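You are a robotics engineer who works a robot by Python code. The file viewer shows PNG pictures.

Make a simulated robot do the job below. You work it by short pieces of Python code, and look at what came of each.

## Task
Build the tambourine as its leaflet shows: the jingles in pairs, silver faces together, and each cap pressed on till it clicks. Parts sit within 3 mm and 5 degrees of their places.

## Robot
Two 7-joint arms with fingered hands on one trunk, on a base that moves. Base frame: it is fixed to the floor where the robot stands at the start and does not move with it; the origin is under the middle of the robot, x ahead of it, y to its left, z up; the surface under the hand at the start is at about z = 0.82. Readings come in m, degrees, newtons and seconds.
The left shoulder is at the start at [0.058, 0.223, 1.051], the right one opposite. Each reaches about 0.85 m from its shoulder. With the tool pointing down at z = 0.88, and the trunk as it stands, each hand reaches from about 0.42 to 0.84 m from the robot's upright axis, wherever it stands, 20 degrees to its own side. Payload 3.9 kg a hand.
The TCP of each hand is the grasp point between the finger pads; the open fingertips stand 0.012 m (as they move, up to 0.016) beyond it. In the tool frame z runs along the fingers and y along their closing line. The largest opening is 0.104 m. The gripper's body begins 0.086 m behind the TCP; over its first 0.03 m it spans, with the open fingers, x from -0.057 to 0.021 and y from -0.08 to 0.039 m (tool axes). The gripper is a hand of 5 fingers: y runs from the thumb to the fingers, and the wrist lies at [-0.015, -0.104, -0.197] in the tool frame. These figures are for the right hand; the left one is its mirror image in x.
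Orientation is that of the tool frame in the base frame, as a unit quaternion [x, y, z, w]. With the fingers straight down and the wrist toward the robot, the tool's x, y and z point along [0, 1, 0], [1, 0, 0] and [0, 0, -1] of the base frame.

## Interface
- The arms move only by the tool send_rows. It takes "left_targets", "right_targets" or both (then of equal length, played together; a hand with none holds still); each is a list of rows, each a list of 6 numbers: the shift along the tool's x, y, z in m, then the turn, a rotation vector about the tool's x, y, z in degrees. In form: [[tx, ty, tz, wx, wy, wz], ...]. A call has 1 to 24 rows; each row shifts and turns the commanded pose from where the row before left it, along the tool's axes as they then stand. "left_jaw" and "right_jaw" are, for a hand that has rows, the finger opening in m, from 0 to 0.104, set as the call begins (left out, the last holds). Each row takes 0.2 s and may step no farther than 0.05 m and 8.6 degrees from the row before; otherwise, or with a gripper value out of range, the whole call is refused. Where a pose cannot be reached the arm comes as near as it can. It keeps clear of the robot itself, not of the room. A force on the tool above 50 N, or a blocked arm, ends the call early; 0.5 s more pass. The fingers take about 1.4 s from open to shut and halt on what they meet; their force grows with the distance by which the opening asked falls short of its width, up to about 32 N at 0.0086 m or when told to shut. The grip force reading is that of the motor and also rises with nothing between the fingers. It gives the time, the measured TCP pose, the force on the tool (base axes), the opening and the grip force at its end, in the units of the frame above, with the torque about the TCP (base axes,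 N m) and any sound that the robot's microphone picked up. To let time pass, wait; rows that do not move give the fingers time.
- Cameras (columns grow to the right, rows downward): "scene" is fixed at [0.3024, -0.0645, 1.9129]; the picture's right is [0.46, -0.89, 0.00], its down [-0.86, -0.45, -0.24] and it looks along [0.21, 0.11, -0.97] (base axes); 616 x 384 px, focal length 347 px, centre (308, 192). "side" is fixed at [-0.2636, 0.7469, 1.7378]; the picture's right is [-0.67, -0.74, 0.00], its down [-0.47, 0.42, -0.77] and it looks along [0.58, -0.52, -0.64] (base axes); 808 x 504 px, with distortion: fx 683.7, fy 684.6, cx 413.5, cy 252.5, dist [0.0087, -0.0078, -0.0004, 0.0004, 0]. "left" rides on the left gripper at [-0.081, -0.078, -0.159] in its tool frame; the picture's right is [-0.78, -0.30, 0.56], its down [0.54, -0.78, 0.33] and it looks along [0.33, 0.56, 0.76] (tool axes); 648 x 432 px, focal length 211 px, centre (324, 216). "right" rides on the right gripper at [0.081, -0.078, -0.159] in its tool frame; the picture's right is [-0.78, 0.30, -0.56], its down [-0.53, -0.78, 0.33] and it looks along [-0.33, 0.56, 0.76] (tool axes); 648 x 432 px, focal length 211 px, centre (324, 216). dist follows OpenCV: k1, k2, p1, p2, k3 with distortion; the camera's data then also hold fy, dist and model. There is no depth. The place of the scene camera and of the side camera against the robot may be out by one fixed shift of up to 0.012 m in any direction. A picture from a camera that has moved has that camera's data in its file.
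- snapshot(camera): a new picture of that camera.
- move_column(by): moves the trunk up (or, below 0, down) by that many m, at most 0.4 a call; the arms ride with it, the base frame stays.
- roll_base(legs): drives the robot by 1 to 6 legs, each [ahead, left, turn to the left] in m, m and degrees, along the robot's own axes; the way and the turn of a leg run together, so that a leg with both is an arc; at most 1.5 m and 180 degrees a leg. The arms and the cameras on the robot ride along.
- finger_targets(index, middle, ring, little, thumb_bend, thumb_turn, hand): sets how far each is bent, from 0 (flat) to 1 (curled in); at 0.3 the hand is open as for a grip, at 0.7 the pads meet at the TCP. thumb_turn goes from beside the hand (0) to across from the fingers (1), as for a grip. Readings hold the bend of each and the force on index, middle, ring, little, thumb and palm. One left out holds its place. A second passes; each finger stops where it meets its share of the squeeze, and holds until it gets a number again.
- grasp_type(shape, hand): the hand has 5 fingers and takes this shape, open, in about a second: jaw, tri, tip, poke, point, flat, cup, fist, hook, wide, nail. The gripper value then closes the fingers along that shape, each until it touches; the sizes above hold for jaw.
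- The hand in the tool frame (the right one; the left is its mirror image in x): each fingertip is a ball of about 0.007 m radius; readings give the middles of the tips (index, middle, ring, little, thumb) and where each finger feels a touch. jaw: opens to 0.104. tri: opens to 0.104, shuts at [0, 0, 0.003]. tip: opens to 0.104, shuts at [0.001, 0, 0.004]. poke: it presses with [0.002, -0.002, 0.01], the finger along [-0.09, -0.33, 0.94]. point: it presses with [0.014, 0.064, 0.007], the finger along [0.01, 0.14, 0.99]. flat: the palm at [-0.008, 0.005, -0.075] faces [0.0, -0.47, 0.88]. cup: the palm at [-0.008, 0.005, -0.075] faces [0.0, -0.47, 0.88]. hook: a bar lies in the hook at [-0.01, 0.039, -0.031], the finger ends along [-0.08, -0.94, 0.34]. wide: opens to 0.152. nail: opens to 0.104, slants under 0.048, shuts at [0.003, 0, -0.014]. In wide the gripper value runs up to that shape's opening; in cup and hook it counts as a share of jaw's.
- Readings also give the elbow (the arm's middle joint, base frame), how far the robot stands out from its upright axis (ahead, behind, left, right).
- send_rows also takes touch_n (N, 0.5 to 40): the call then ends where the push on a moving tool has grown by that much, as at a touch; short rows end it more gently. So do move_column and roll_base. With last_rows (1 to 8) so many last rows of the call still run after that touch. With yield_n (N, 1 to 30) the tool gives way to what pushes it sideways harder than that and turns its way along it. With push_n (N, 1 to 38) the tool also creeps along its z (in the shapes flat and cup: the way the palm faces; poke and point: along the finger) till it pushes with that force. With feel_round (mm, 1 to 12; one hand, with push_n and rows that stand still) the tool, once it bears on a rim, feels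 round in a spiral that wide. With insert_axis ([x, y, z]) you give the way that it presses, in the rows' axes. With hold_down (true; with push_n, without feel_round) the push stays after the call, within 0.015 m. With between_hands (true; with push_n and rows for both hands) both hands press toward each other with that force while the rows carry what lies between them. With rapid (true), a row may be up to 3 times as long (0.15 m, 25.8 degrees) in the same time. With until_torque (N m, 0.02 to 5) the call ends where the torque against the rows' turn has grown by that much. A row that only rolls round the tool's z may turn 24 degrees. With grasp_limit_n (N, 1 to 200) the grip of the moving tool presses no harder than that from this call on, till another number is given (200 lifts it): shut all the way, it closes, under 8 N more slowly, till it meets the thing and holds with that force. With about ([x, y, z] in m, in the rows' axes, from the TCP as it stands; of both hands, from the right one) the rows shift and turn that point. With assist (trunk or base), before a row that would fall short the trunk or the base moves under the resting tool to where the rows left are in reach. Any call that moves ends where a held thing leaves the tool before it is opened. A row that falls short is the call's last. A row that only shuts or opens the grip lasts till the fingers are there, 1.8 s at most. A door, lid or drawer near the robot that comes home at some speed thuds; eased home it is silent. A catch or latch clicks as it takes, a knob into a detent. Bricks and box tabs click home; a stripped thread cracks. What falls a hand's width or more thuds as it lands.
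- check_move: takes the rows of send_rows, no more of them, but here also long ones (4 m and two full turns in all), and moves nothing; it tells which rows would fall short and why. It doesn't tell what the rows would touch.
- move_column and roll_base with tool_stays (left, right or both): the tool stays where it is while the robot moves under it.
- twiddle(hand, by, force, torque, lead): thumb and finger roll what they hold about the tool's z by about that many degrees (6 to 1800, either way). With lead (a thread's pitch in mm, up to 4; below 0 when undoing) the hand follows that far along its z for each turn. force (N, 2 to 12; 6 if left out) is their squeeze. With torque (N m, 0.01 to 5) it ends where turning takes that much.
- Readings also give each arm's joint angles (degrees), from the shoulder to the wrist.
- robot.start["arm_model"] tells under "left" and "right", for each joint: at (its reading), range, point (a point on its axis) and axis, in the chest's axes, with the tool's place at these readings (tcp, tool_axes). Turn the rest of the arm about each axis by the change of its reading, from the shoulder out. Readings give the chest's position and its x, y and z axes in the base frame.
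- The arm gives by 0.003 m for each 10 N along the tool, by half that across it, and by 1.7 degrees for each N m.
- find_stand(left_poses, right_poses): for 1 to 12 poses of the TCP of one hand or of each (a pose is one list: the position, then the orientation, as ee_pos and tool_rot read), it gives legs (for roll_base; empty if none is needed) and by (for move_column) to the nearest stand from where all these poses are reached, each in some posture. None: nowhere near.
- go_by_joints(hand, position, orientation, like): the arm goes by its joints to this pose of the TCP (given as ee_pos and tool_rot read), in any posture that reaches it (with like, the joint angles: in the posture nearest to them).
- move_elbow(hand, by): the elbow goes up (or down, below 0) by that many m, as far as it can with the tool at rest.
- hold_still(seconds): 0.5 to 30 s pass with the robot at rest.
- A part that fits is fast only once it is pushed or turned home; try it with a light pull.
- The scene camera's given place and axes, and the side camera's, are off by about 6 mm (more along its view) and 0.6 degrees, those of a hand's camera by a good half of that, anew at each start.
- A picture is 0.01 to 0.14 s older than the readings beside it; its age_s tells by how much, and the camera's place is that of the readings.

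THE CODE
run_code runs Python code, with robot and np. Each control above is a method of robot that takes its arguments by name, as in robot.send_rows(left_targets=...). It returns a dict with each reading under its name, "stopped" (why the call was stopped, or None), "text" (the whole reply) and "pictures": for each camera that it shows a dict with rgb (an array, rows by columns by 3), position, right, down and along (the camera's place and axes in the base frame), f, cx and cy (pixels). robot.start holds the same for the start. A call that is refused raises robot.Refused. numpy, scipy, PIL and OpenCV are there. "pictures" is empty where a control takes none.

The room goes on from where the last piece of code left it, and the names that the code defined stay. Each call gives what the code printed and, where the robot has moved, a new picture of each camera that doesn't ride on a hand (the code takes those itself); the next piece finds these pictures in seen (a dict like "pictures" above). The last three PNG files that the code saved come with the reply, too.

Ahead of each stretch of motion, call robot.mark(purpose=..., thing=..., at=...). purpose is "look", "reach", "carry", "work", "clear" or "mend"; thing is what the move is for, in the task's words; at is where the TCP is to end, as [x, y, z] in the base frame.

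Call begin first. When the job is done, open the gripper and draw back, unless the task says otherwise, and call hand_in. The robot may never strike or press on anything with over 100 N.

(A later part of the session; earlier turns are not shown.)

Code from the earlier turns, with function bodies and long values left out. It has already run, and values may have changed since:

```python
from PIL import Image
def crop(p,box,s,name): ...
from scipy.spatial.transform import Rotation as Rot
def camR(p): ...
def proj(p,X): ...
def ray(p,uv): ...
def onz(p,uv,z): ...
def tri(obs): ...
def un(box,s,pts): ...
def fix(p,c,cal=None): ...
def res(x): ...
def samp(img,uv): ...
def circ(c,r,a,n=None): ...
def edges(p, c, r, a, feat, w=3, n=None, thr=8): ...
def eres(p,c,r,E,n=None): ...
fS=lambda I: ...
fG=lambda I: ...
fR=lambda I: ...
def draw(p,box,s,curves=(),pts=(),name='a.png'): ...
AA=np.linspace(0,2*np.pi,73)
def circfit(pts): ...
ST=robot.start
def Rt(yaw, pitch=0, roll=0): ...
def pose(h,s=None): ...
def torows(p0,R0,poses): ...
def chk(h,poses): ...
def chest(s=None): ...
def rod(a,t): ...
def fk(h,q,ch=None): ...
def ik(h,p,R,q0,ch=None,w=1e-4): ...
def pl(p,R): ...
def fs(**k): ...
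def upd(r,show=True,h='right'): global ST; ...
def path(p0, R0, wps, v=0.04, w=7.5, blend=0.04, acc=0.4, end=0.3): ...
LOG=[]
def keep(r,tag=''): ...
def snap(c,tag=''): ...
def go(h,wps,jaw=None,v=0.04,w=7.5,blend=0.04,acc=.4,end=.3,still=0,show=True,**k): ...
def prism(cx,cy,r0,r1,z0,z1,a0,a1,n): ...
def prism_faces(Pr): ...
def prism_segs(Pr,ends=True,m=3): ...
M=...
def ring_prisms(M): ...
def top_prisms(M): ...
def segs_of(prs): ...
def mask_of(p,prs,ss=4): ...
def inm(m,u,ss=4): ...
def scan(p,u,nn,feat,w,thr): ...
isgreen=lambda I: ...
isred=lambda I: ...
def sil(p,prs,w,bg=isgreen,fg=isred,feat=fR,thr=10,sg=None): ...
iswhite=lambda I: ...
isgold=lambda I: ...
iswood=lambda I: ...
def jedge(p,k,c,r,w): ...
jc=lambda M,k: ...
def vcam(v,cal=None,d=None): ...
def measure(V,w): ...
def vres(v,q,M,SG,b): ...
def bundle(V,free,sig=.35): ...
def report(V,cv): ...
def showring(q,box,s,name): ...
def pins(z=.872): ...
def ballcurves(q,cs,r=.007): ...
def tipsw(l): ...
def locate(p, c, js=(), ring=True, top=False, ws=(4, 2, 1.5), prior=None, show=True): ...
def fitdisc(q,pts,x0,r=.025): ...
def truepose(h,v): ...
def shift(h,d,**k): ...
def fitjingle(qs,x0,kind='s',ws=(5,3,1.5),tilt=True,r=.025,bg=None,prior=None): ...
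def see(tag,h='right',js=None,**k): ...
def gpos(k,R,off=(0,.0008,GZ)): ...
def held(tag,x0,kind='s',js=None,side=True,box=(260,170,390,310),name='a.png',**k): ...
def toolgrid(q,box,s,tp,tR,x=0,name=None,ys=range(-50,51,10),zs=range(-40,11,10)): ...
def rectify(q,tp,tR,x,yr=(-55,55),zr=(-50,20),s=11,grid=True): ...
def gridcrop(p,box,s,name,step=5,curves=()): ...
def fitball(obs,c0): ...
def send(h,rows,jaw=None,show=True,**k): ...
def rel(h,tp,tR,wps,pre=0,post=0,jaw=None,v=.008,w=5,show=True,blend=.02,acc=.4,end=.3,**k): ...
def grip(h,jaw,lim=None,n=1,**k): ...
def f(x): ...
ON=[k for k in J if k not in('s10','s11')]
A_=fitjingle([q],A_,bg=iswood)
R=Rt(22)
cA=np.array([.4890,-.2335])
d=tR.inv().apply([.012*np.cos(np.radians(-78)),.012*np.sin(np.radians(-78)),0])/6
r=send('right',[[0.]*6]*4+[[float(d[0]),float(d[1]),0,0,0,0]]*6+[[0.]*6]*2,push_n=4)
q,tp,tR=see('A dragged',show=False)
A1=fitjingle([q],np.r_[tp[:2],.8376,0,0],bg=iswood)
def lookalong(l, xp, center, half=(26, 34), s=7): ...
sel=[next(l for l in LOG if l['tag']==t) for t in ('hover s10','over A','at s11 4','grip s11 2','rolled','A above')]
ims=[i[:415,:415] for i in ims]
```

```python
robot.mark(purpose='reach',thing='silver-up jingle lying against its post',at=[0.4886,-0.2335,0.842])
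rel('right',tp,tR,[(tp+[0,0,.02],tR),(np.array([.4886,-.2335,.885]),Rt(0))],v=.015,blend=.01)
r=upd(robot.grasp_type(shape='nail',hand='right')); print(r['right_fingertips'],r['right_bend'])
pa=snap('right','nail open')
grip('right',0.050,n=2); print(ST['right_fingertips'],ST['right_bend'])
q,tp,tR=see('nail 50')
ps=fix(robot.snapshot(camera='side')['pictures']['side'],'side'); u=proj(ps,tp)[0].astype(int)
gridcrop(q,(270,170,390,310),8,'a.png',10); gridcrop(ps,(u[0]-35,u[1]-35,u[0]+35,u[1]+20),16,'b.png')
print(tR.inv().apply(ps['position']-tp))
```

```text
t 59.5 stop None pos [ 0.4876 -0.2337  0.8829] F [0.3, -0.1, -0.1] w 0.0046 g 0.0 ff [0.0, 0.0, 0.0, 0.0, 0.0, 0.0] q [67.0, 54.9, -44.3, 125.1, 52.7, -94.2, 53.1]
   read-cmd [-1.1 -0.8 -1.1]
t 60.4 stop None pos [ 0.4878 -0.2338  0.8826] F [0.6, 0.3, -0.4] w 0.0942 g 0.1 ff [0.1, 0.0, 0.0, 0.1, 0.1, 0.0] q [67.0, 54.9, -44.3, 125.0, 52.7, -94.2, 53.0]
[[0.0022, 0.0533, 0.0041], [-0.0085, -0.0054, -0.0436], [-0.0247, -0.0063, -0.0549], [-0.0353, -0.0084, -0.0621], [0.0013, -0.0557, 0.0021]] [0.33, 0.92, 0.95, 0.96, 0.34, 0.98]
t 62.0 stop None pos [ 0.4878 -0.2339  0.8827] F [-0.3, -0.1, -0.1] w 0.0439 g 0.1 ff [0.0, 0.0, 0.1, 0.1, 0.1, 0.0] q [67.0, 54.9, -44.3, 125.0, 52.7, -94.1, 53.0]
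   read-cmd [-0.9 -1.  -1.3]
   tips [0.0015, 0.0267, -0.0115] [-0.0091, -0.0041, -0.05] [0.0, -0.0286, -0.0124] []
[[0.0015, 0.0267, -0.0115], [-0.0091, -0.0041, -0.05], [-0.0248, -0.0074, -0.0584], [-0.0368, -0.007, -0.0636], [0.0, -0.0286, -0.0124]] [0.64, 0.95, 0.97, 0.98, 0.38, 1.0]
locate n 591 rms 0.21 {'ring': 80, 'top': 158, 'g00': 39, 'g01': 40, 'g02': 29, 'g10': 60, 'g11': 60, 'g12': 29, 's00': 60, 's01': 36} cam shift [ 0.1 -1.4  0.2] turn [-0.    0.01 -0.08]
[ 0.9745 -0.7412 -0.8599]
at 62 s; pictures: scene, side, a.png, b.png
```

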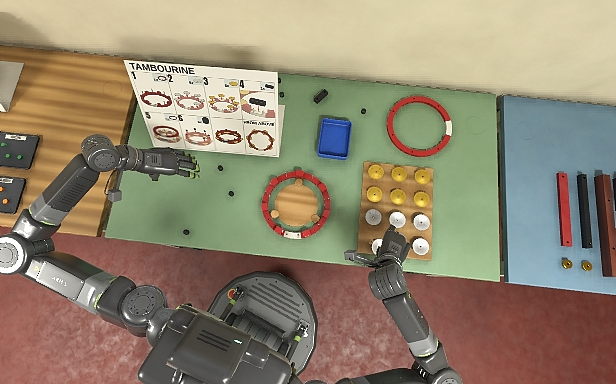

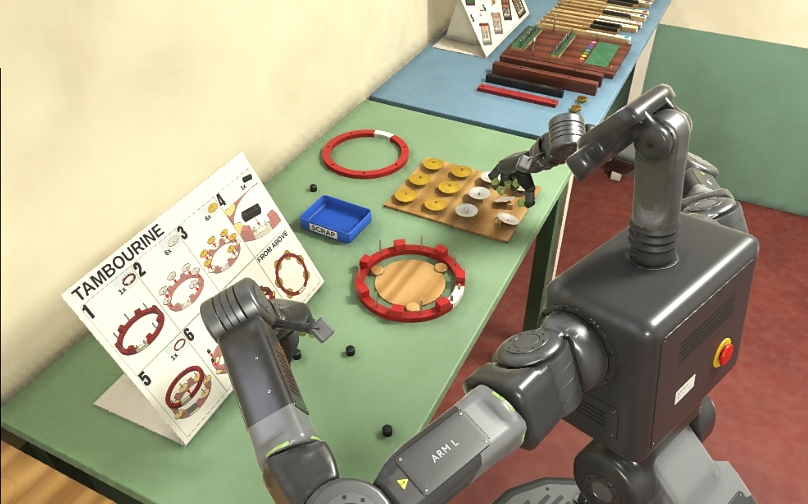

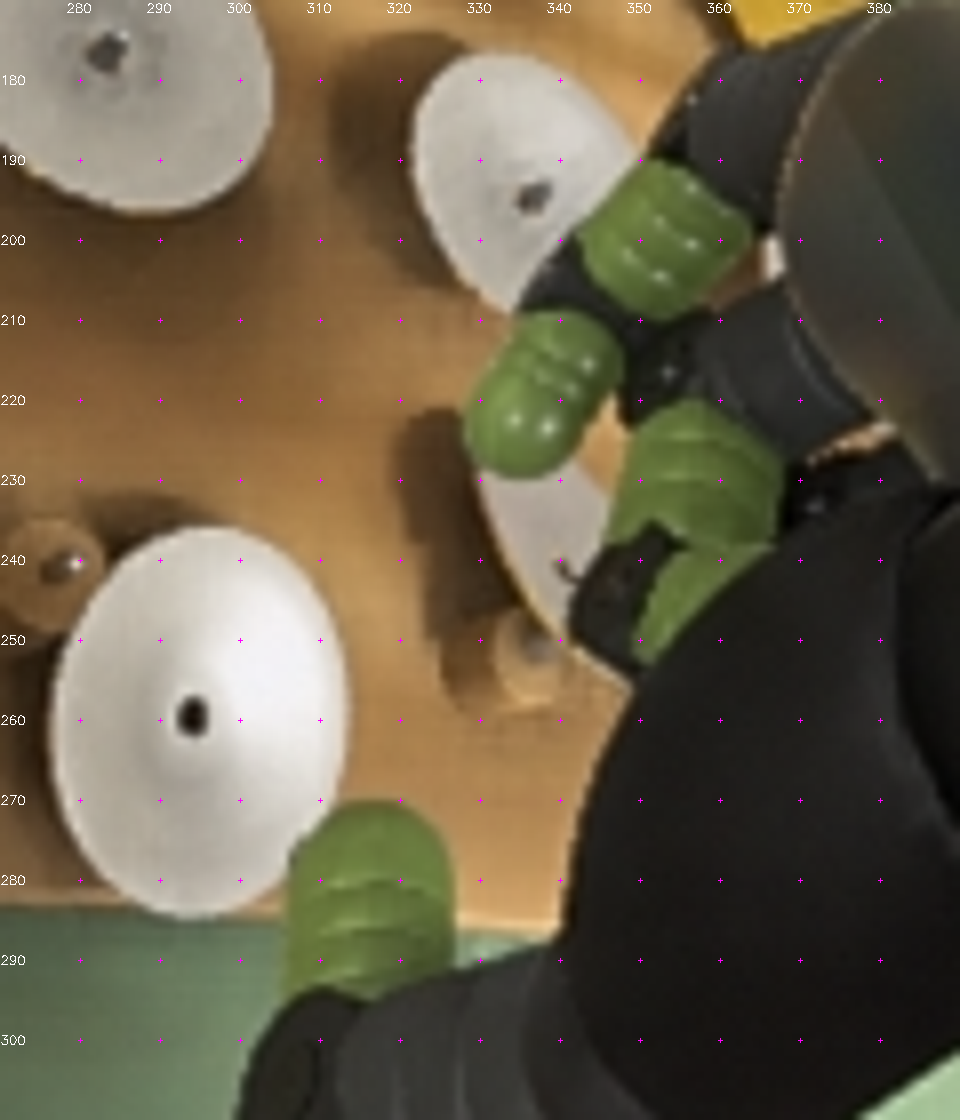

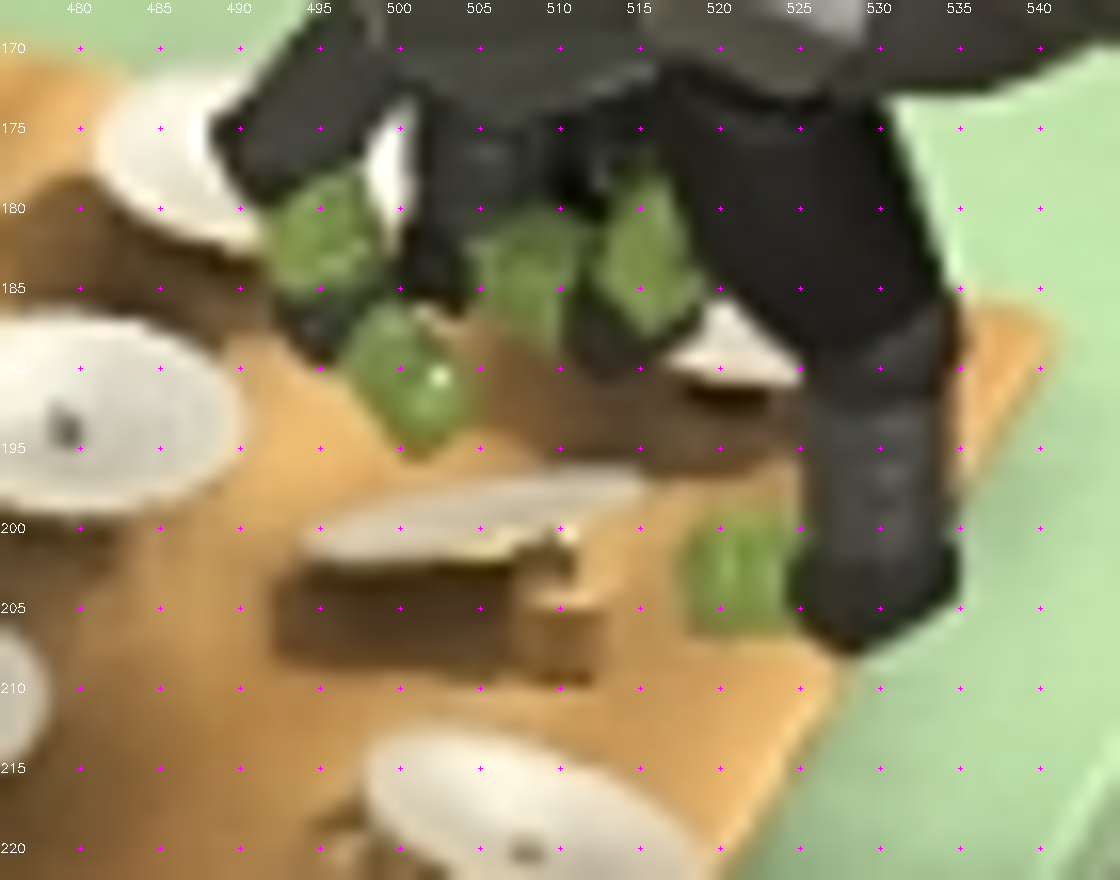

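```python
print('thumb',ST['right_fingertips'][4],*fitball([(q,[(306.3,281),(307,276),(310.5,272),(315,270.1),(319.5,270.1),(323.5,272.5),(326.3,277),(327,281)]),(ps,[(519.5,199.3),(517.6,201),(517.3,203),(518,205)])],[0,-30,-14]))
print('index',ST['right_fingertips'][0],*fitball([(q,[(328.6,220),(328.2,224),(329.7,227.8),(333,229.7),(337,229.7),(340.6,228)]),(ps,[(501.5,187.5),(503.7,189.8),(504.5,192),(503.8,194)])],[1,30,-14]))
def onx(q,uv,x):
    o=tR.inv().apply(q['position']-tp); d=tR.inv().apply(ray(q,uv)); t=(x*.001-o[0])/d[:,0]; return (o+d*t[:,None])*1000
for xx in (1.5,6): print('index nail',onx(ps,[(501.2,196)],xx),'thumb nail',onx(ps,[(518.5,206.5)],xx-1.5))
print('thumb axis',onx(q,[(316.6,280),(315.5,293)],0),'index axis',onx(q,[(335,223),(341,213)],1.5))
pl_=snap('left','park4'); ql=fix(pl_,'left'); print(proj(ql,tp)); crop(pl_,(300,0,420,60),10,'a.png')
```

```text
thumb [0.0, -0.0286, -0.0124] [  2.7945 -28.4858 -15.444    7.9105] [-0.1  0.2 -0.  -0.1  0.1  0.  -0.   0.  -0.1  0.1 -0.2 -0. ]
index [0.0015, 0.0267, -0.0115] [  3.1407  27.9436 -15.7127   7.703 ] [-0.7 -0.1  0.5  0.3 -0.3 -0.6  0.9 -0.8  0.1  0.7]
index nail [[ 1.5    27.1377 -3.3712]] thumb nail [[  0.     -21.2124  -0.2638]]
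index nail [[ 6.     23.5842 -7.3325]] thumb nail [[  4.5    -24.5372  -4.2333]]
thumb axis [[  0.     -26.2002  -9.9575]
 [  0.     -36.9608 -14.8408]] index axis [[  1.5     28.9758 -11.375 ]
 [  1.5     38.8701 -16.3176]]
[[359.9425 -25.4589]]
at 62 s; pictures: a.png
```

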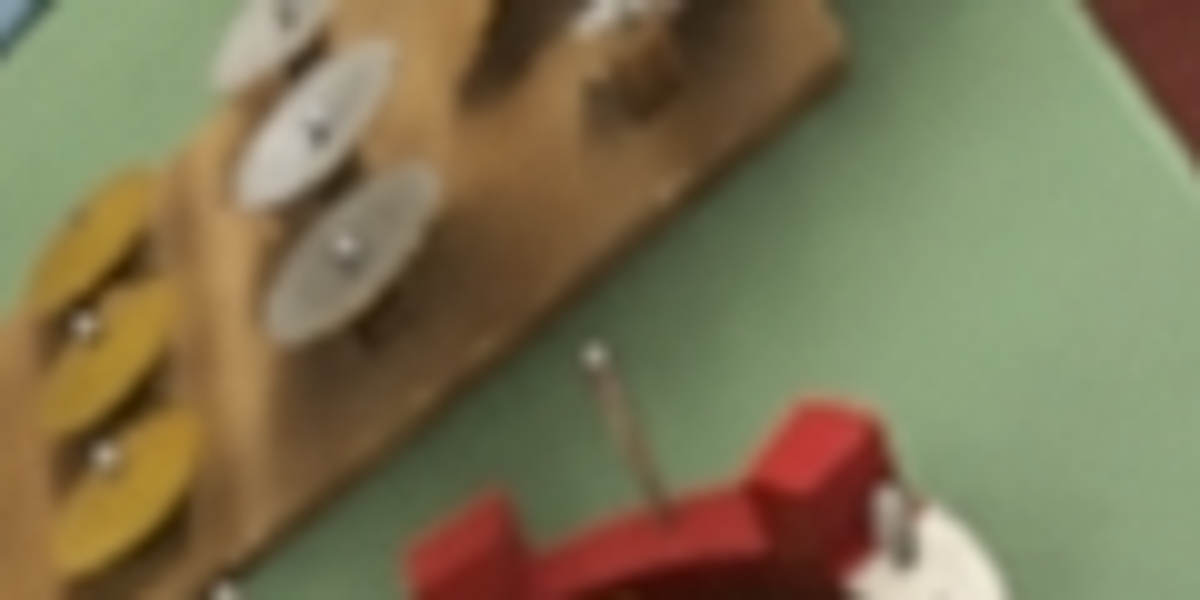

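```python
NOFF=np.array([.0012,-.0008,-.009])   # where the rim's top edge is to lie, in the tool
R=Rt(66); g=jc(M,'s00')-R.apply(NOFF); print(g)
robot.mark(purpose='reach',thing='silver-up jingle',at=g.tolist())
rel('right',tp,tR,[(g+[0,0,.035],R),(g+[0,0,.016],R)],jaw=.054,v=.025,w=8,blend=.012,post=1)
q,tp,tR=see('pre s00'); print('to go',(g-tp)*1000,ST['right_fingertips'][0],ST['right_fingertips'][4])
draw(q,(260,170,390,310),8,[circ(jc(M,'s00'),.025,AA)],name='a.png');
```

```text
[ 0.5634 -0.1768  0.8416]
t 64.7 stop None pos [ 0.5626 -0.1743  0.8579] F [-0.7, -0.2, -0.2] w 0.0535 g 0.0 ff [0.1, 0.0, 0.0, 0.0, 0.0, 0.1] q [72.0, 40.1, -45.4, 88.6, 84.9, -81.4, -28.3]
   read-cmd [-2.1  0.5 -0.8]
locate n 361 rms 0.23 {'ring': 162, 'g10': 8, 'g11': 27, 'g12': 52, 's00': 50, 's01': 37, 's02': 25} cam shift [-0.6 -0.   0.3] turn [-0.11  0.04 -0.1 ]
to go [  1.3973  -2.0655 -16.5135] [0.001, 0.0337, -0.0093] [-0.0005, -0.0354, -0.0115]
at 65 s; pictures: scene, side, a.png
```

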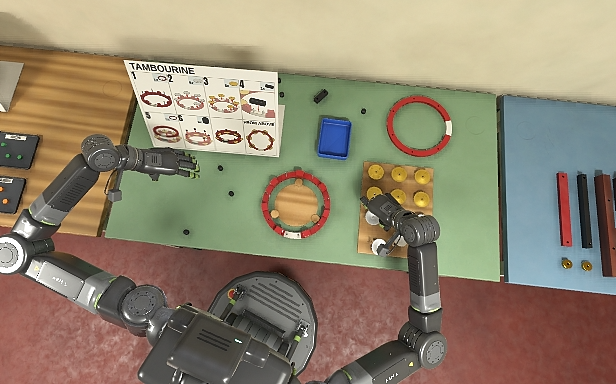

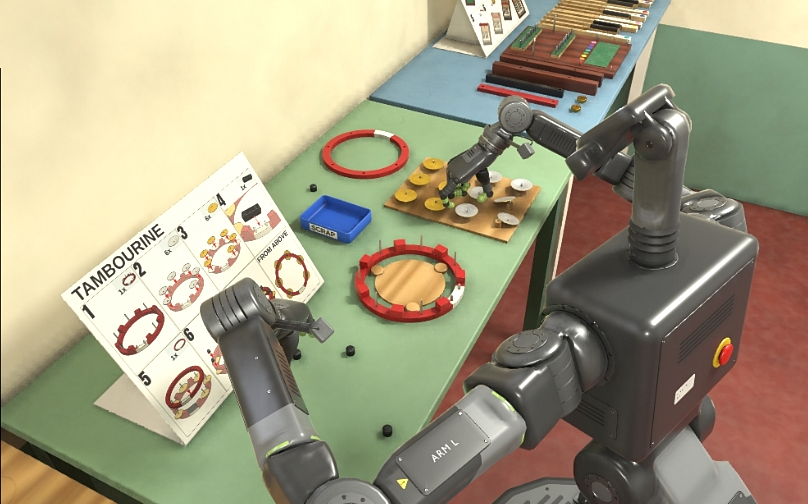

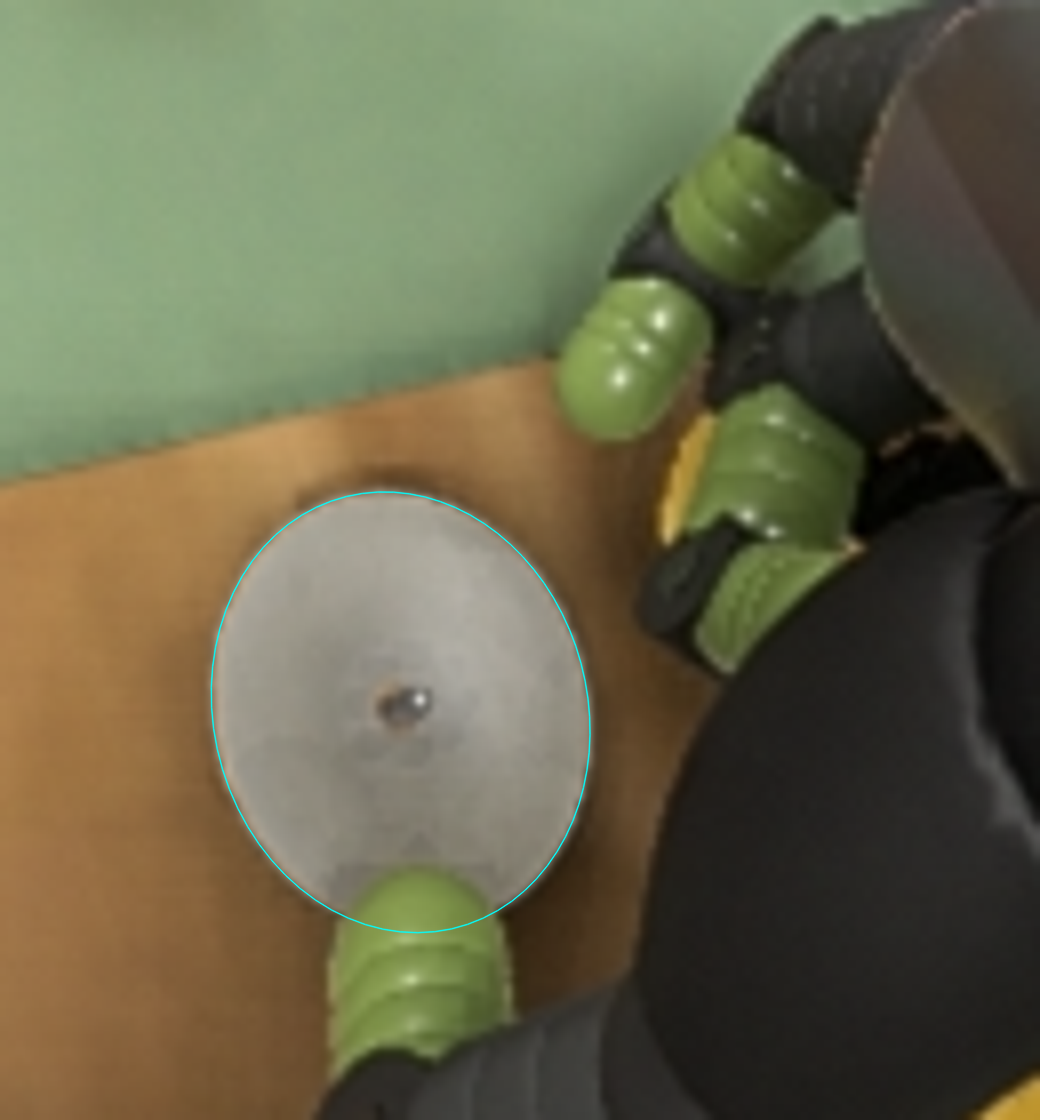

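```python
rel('right',tp,tR,[(g+(tp-g)*[.25,.25,0],R)],v=.006,post=1)
OTH=[k for k in ON if k!='s00']
q,tp,tR,x,c,n=held('at s00',jc(M,'s00'),js=ON); print('peg in tool',tR.inv().apply(jc(M,'s00')-tp)*1000)
```

```text
t 66.2 stop None pos [ 0.5645 -0.1767  0.8431] F [-0.3, 0.0, 1.3] w 0.0535 g 0.1 ff [0.0, 0.0, 0.0, 0.2, 0.0, 0.0] q [70.7, 40.9, -46.6, 88.4, 84.8, -78.7, -29.7]
   read-cmd [-1.3 -0.4  0.9]
jingle [ 0.5622 -0.1771  0.8505] tilt [0.3 0.3] n [111, 120] rms 0.18 sd [0.1 0.1 0.2] [0.3 0.3]
in tool [ 0.637  -1.0583 -7.818 ] normal [-0.0057  0.0035 -1.    ]
peg in tool [ 0.794  -1.1486 -7.9501]
at 66 s; pictures: scene, side, a.png
```

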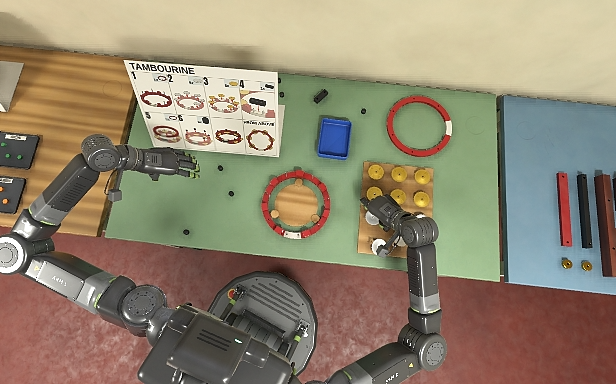

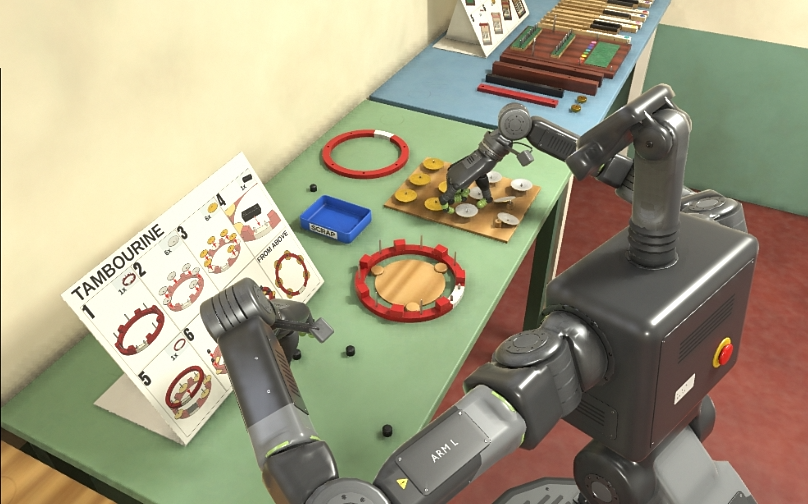

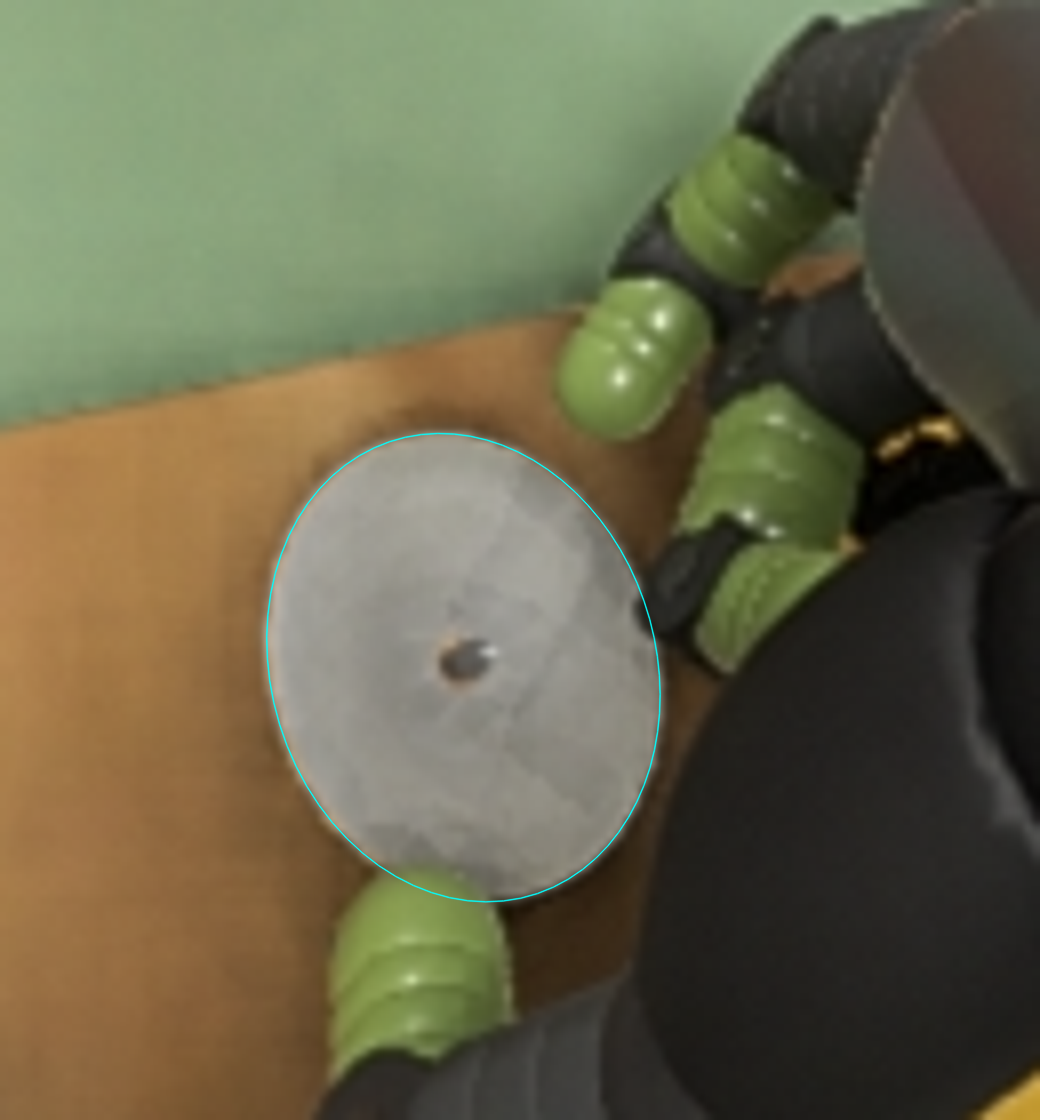

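```python
r=grip('right',0.040,4,n=2)
q,tp,tR,x,c,n=held('grip s00',jc(M,'s00'),js=OTH)
```

```text
t 67.4 stop None pos [ 0.5644 -0.1768  0.8431] F [-0.4, -0.9, -0.1] w 0.0405 g 0.0 ff [0.0, 0.1, 0.1, 0.1, 0.1, 0.0] q [70.7, 40.9, -46.6, 88.4, 84.8, -78.7, -29.6]
   read-cmd [-1.4 -0.5  0.9]
   tips [0.0006, 0.0269, -0.014] [-0.0086, -0.0038, -0.0474] [0.0011, -0.0274, -0.0159] []
jingle [ 0.5624 -0.1771  0.8503] tilt [0.5 0.2] n [100, 108] rms 0.21 sd [0.1 0.1 0.2] [0.4 0.3]
in tool [ 0.5033 -0.8061 -7.6037] normal [-0.0052 -0.0031 -1.    ]
at 67 s; pictures: scene, side, a.png
```

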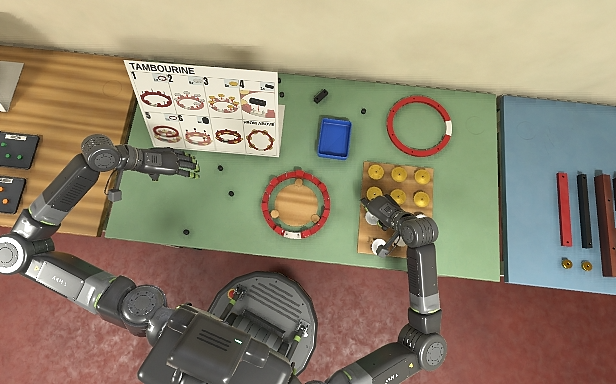

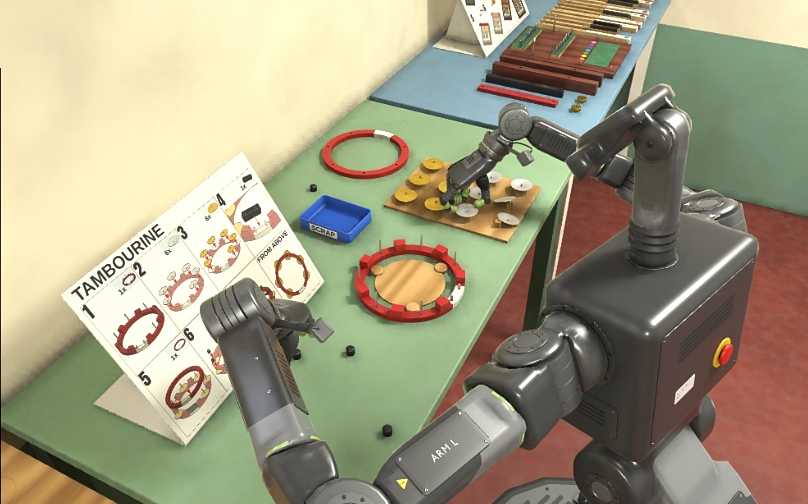

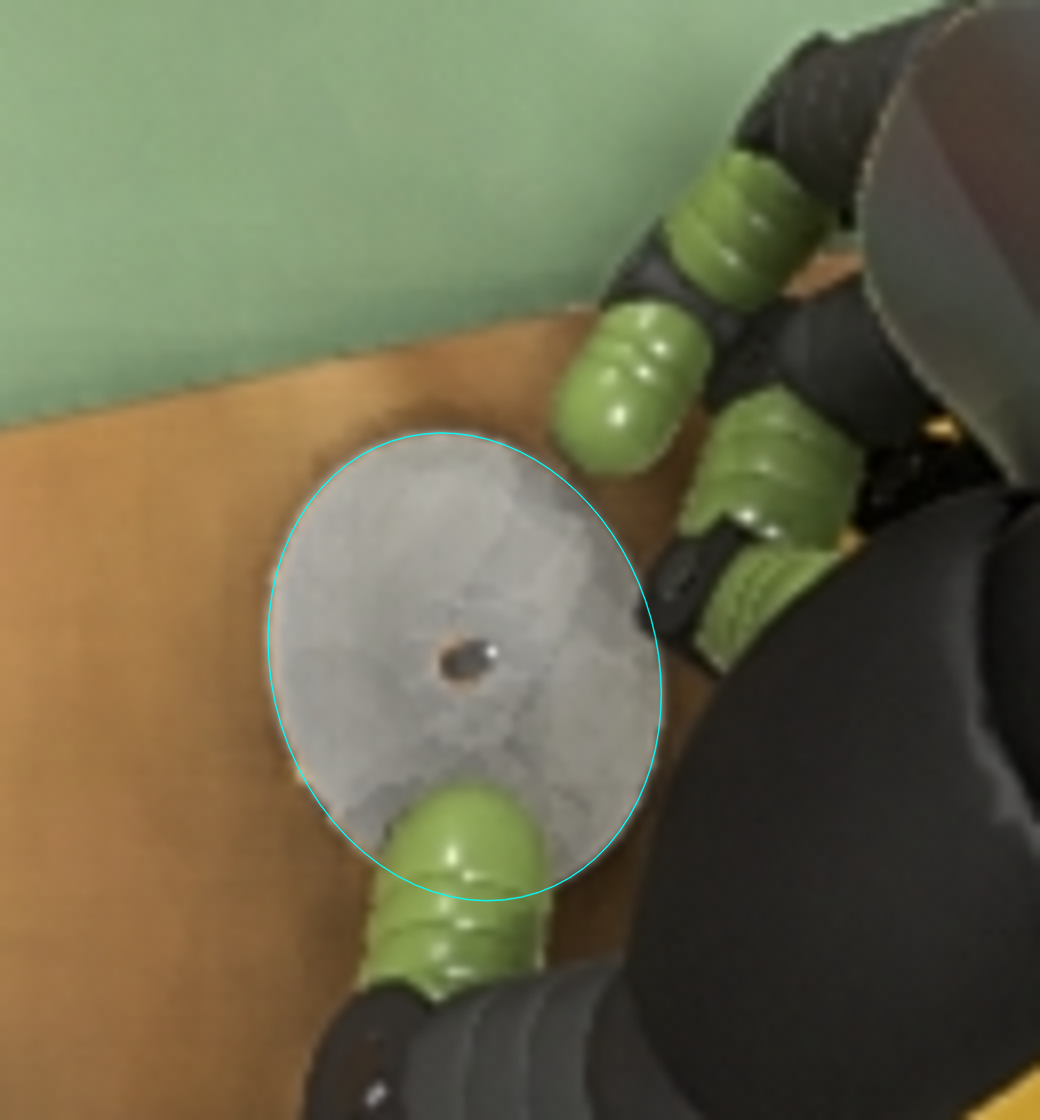

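```python
NOFF=np.array([.001,-.0004,-.012]); g=jc(M,'s00')-R.apply(NOFF)
rel('right',tp,tR,[(g,R)],v=.002,pre=2,post=1,jaw=.049); print(ST['right_fingertips'][0],ST['right_fingertips'][4])
q,tp,tR,x,c,n=held('at s00 2',jc(M,'s00'),js=OTH); print('peg in tool',tR.inv().apply(jc(M,'s00')-tp)*1000)
```

```text
t 69.4 stop None pos [ 0.5646 -0.1766  0.8378] F [0.1, 1.0, 0.3] w 0.0495 g 0.0 ff [0.0, 0.1, 0.0, 0.0, 0.1, 0.0] q [70.1, 40.8, -46.7, 88.2, 84.6, -78.3, -30.0]
   read-cmd [-1.1  0.4 -0.3]
[0.0013, 0.0317, -0.0133] [0.0016, -0.0317, -0.0139]
jingle [ 0.5624 -0.1773  0.851 ] tilt [ 6.5 -2.6] n [99, 120] rms 0.18 sd [0.1 0.1 0.2] [0.3 0.3]
in tool [  1.8659  -1.752  -13.004 ] normal [-0.0081 -0.1202 -0.9927]
peg in tool [  2.2842  -1.7267 -12.5469]
at 69 s; pictures: scene, side, a.png
```

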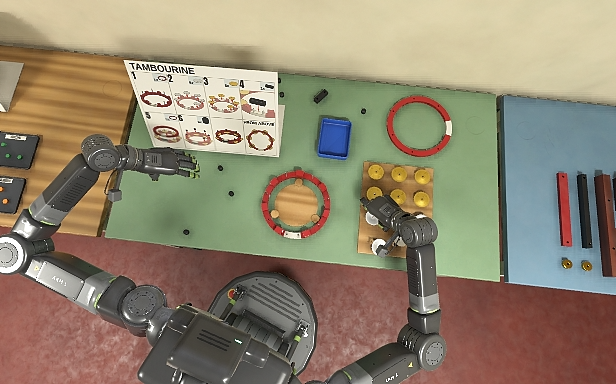

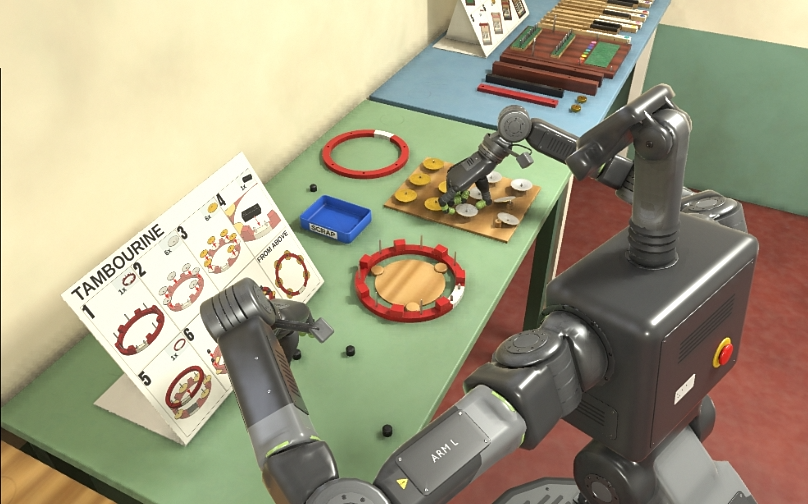

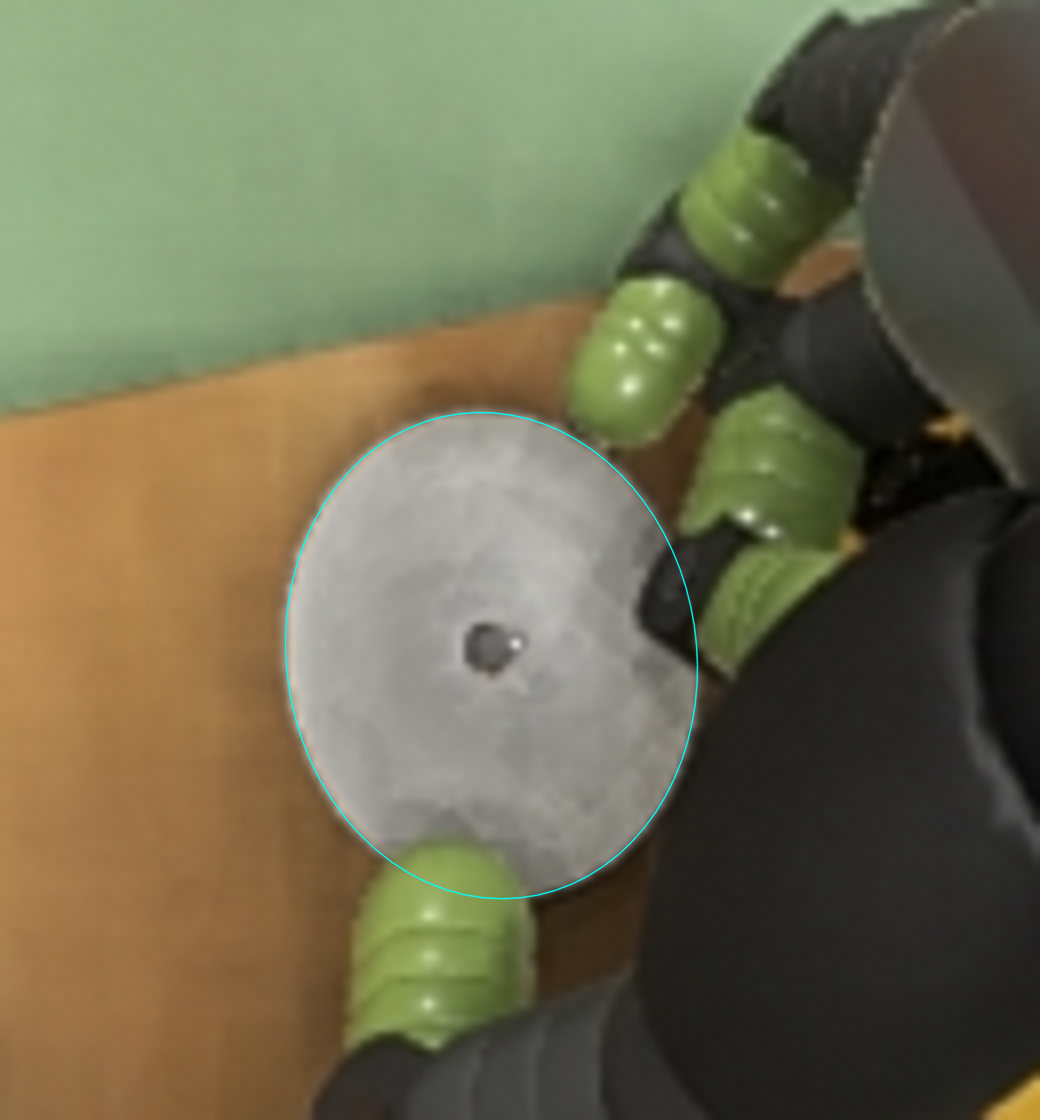

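```python
ps=fix(robot.snapshot(camera='side')['pictures']['side'],'side'); u=proj(ps,tp)[0].astype(int)
gridcrop(ps,(u[0]-32,u[1]-32,u[0]+32,u[1]+14),18,'a.png',curves=[circ(x[:3],.025,AA,x[3:])]); gridcrop(q,(295,205,355,305),12,'b.png')
pl_=snap('left','park5'); ql=fix(pl_,'left'); print(proj(ql,tp),tR.inv().apply(ql['position']-tp)); gridcrop(ql,(300,0,370,50),16,'c.png',curves=[circ(x[:3],.025,AA,x[3:])])
```

```text
[[336.4338  30.9949]] [ 0.5102  0.4211 -0.2628]
at 69 s; pictures: a.png, b.png, c.png
```

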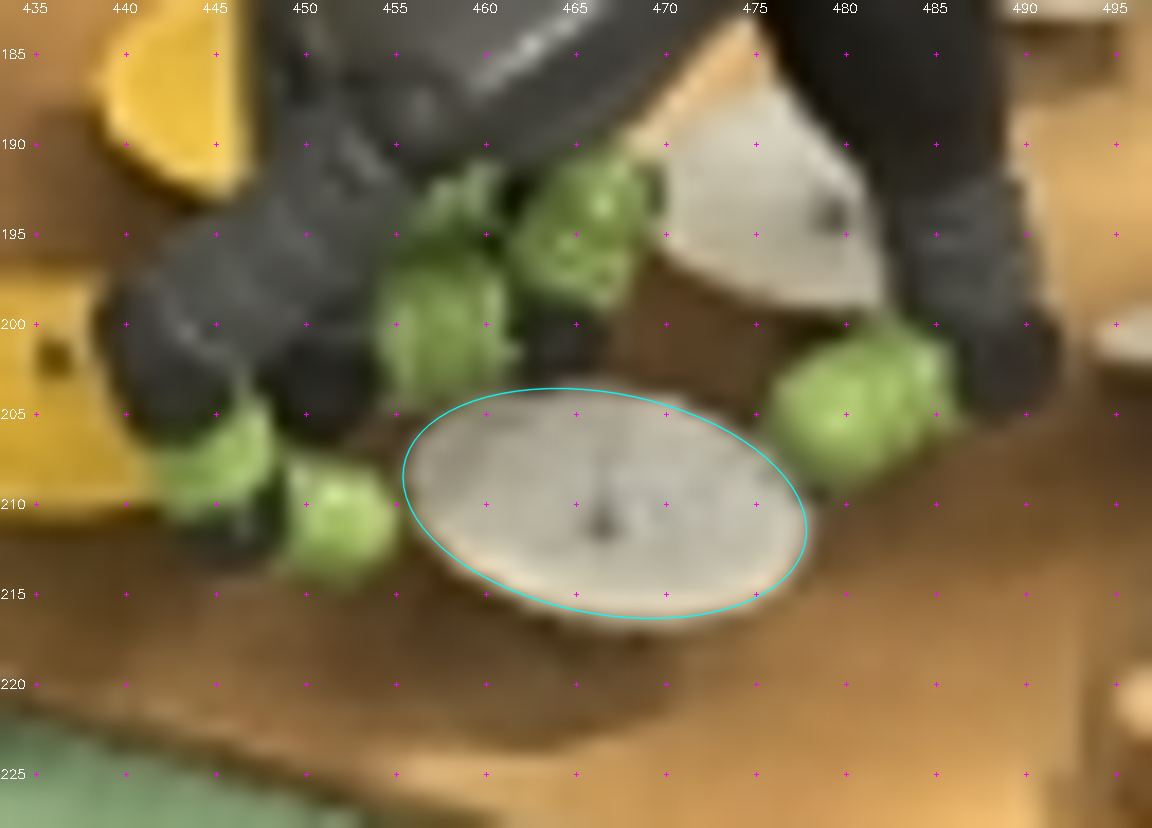

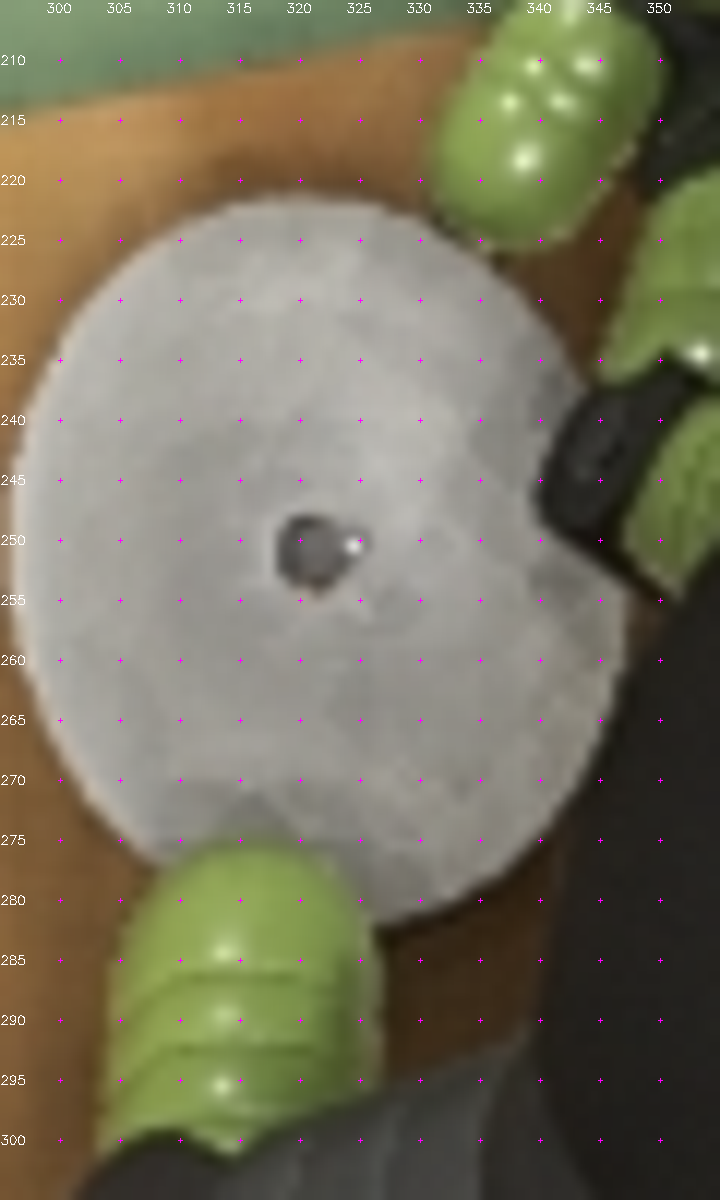

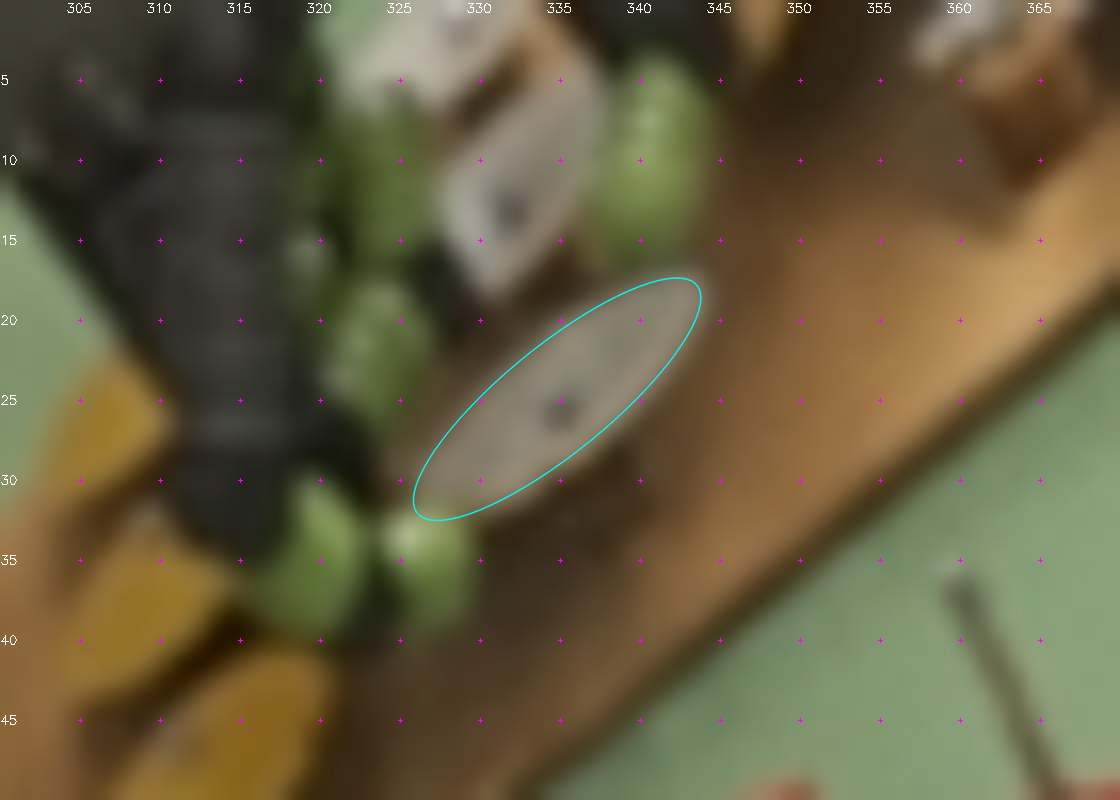

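```python
cam=q['position']; print(cam)
for T in ([.43,-.115,.935],[.44,-.11,.925],[.41,-.12,.935]):
    T=np.array(T); d=T-cam; dist=np.linalg.norm(d); d/=dist
    zt=np.array([0,0,-1.]); zt=zt-d*(zt@d); zt/=np.linalg.norm(zt); RL=Rot.from_matrix(np.c_[d,np.cross(zt,d),zt])
    TT=T+RL.apply([0,0,.012]); print(T,round(dist,3),proj(q,TT+RL.apply([[0,.03,-.012],[0,-.03,-.012]])),'wrist',TT+RL.apply([.015,-.104,-.197]),'cam',TT+RL.apply([-.081,-.078,-.159]))
    print(chk('left',[((.40,.15,.98),Rt(-25)),(TT,RL)])[:260])
```

```text
[ 0.4636 -0.2149  0.995 ]
[ 0.43  -0.115  0.935] 0.121 [[ 215.5659    4.8003]
 [ -87.0786 -131.3587]] wrist [ 0.2981 -0.049   1.0883] cam [ 0.3553 -0.1376  1.1028]
every row is in reach
left fingertips at the last pose, as now bent (base frame): [[0.488, -0.11, 0.925], [0.485, -0.096, 0.916], [0.48, -0.08, 0.911], [0.47, -0.06, 0.92], [0.376, -0.142, 0.923]]
[ 0.44  -0.11   0.925] 0.128 [[238.4549  42.6035]
 [ 22.4126 -52.4929]] wrist [ 0.3136 -0.0221  1.0718] cam [ 0.3612 -0.1151  1.0924]
every row is in reach
left fingertips at the last pose, as now bent (base frame): [[0.499, -0.112, 0.916], [0.497, -0.098, 0.906], [0.494, -0.082, 0.9], [0.486, -0.06, 0.908], [0.383, -0.132, 0.913]]
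[ 0.41  -0.12   0.935] 0.124 [[ 142.7311  -42.3086]
 [-346.2687 -230.6666]] wrist [ 0.2691 -0.082   1.0898] cam [ 0.3421 -0.1584  1.1028]
every row is in reach
left fingertips at the last pose, as now bent (base frame): [[0.466, -0.104, 0.925], [0.46, -0.091, 0.916], [0.452, -0.076, 0.911], [0.439, -0.058, 0.921], [0.361, -0.156, 0.923]]
at 69 s; pictures: scene, side
```

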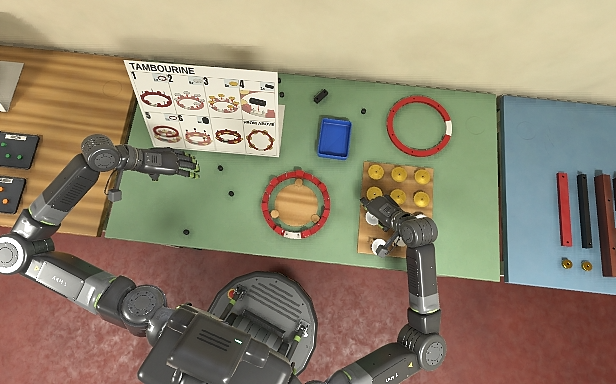

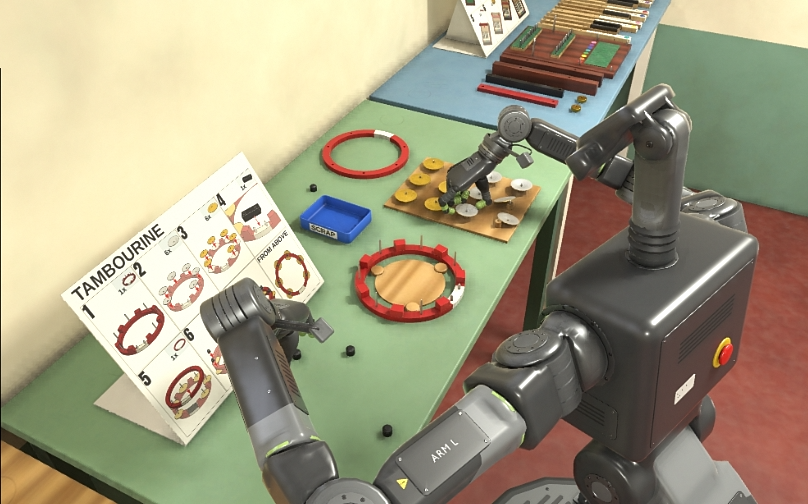

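```python
T=np.array([.452,-.128,.905]); d=T-cam-[0,0,.006]; d/=np.linalg.norm(d)
zt=np.array([0,0,-1.]); zt=zt-d*(zt@d); zt/=np.linalg.norm(zt); RL=Rot.from_matrix(np.c_[d,np.cross(zt,d),zt]); TT=T+RL.apply([0,0,.012])
print(proj(q,TT+RL.apply([[0,.03,-.012],[0,-.03,-.012]])),TT+RL.apply([[.015,-.104,-.197],[-.081,-.078,-.159],[.058,.04,-.04],[0,.07,-.04]]))
wp=[((.40,.15,.97),Rt(-25)),(TT+[0,.03,.03],RL),(TT,RL)]; print(chk('left',wp)[:100])
robot.mark(purpose='look',thing='nails of the pinch, to grip the jingles safely',at=TT.tolist())
rel('right',tp,tR,[(tp+[0,0,.007],tR)],v=.004)
upd(robot.grasp_type(shape='nail',hand='left'),h='left')
rel('left',*pose('left'),wp,jaw=.046,v=.045,w=7.5,blend=.05,post=1); print(ST['left_fingertips'])
q,tp,tR=see('twin',js=OTH); lp,lR=pose('left'); lt=np.array(ST['left_fingertips'])
crop(q,(0,0,648,432),2,'a.png'); Image.fromarray(rectify(q,lp,lR,0,(-50,50),(-40,10),s=13)).save('b.png')
```

```text
[[249.4324 117.6098]
 [ 81.4203  65.2497]] [[ 0.3295  0.0036  1.0187]
 [ 0.3675 -0.0849  1.0639]
 [ 0.4837 -0.0634  0.881 ]
 [ 0.5186 -0.0982  0.9239]]
every row is in reach
left fingertips at the last pose, as now bent (base frame): [[0.511, -0.137, 0
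t 70.6 stop None pos [ 0.5651 -0.1765  0.8446] F [0.5, 0.4, 0.1] w 0.0495 g 0.0 ff [0.0, 0.0, 0.0, 0.0, 0.0, 0.1] q [70.9, 40.9, -46.4, 88.3, 85.0, -79.1, -29.6]
   read-cmd [-0.6  0.4 -0.5]
t 71.5 stop None pos [0.3796 0.3935 0.9411] F [0.3, -0.3, 0.8] w 0.0977 g 0.1 ff [0.0, 0.1, 0.0, 0.0, 0.0, 0.0] q [71.9, 97.2, -48.5, 111.5, 121.7, -72.4, -40.0]
t 76.1 stop None pos [ 0.453  -0.1385  0.896 ] F [-0.2, -0.4, -0.1] w 0.0442 g 0.1 ff [0.0, 0.0, 0.1, 0.0, 0.0, 0.1] q [68.0, 12.7, -67.1, 120.5, 21.3, -81.8, 112.1]
   read-cmd [-0.2 -1.7 -0.9]
[[-0.0013, 0.0306, -0.0136], [0.009, -0.0042, -0.0474], [0.0251, -0.0063, -0.0552], [0.0367, -0.0075, -0.062], [-0.0001, -0.031, -0.0149]]
locate n 203 rms 0.32 {'ring': 68, 'g11': 24, 'g12': 51, 's01': 36, 's02': 24} cam shift [ 0.5 -0.2  1.2] turn [-0.01  0.07  0.01]
at 76 s; pictures: scene, side, a.png, b.png
```

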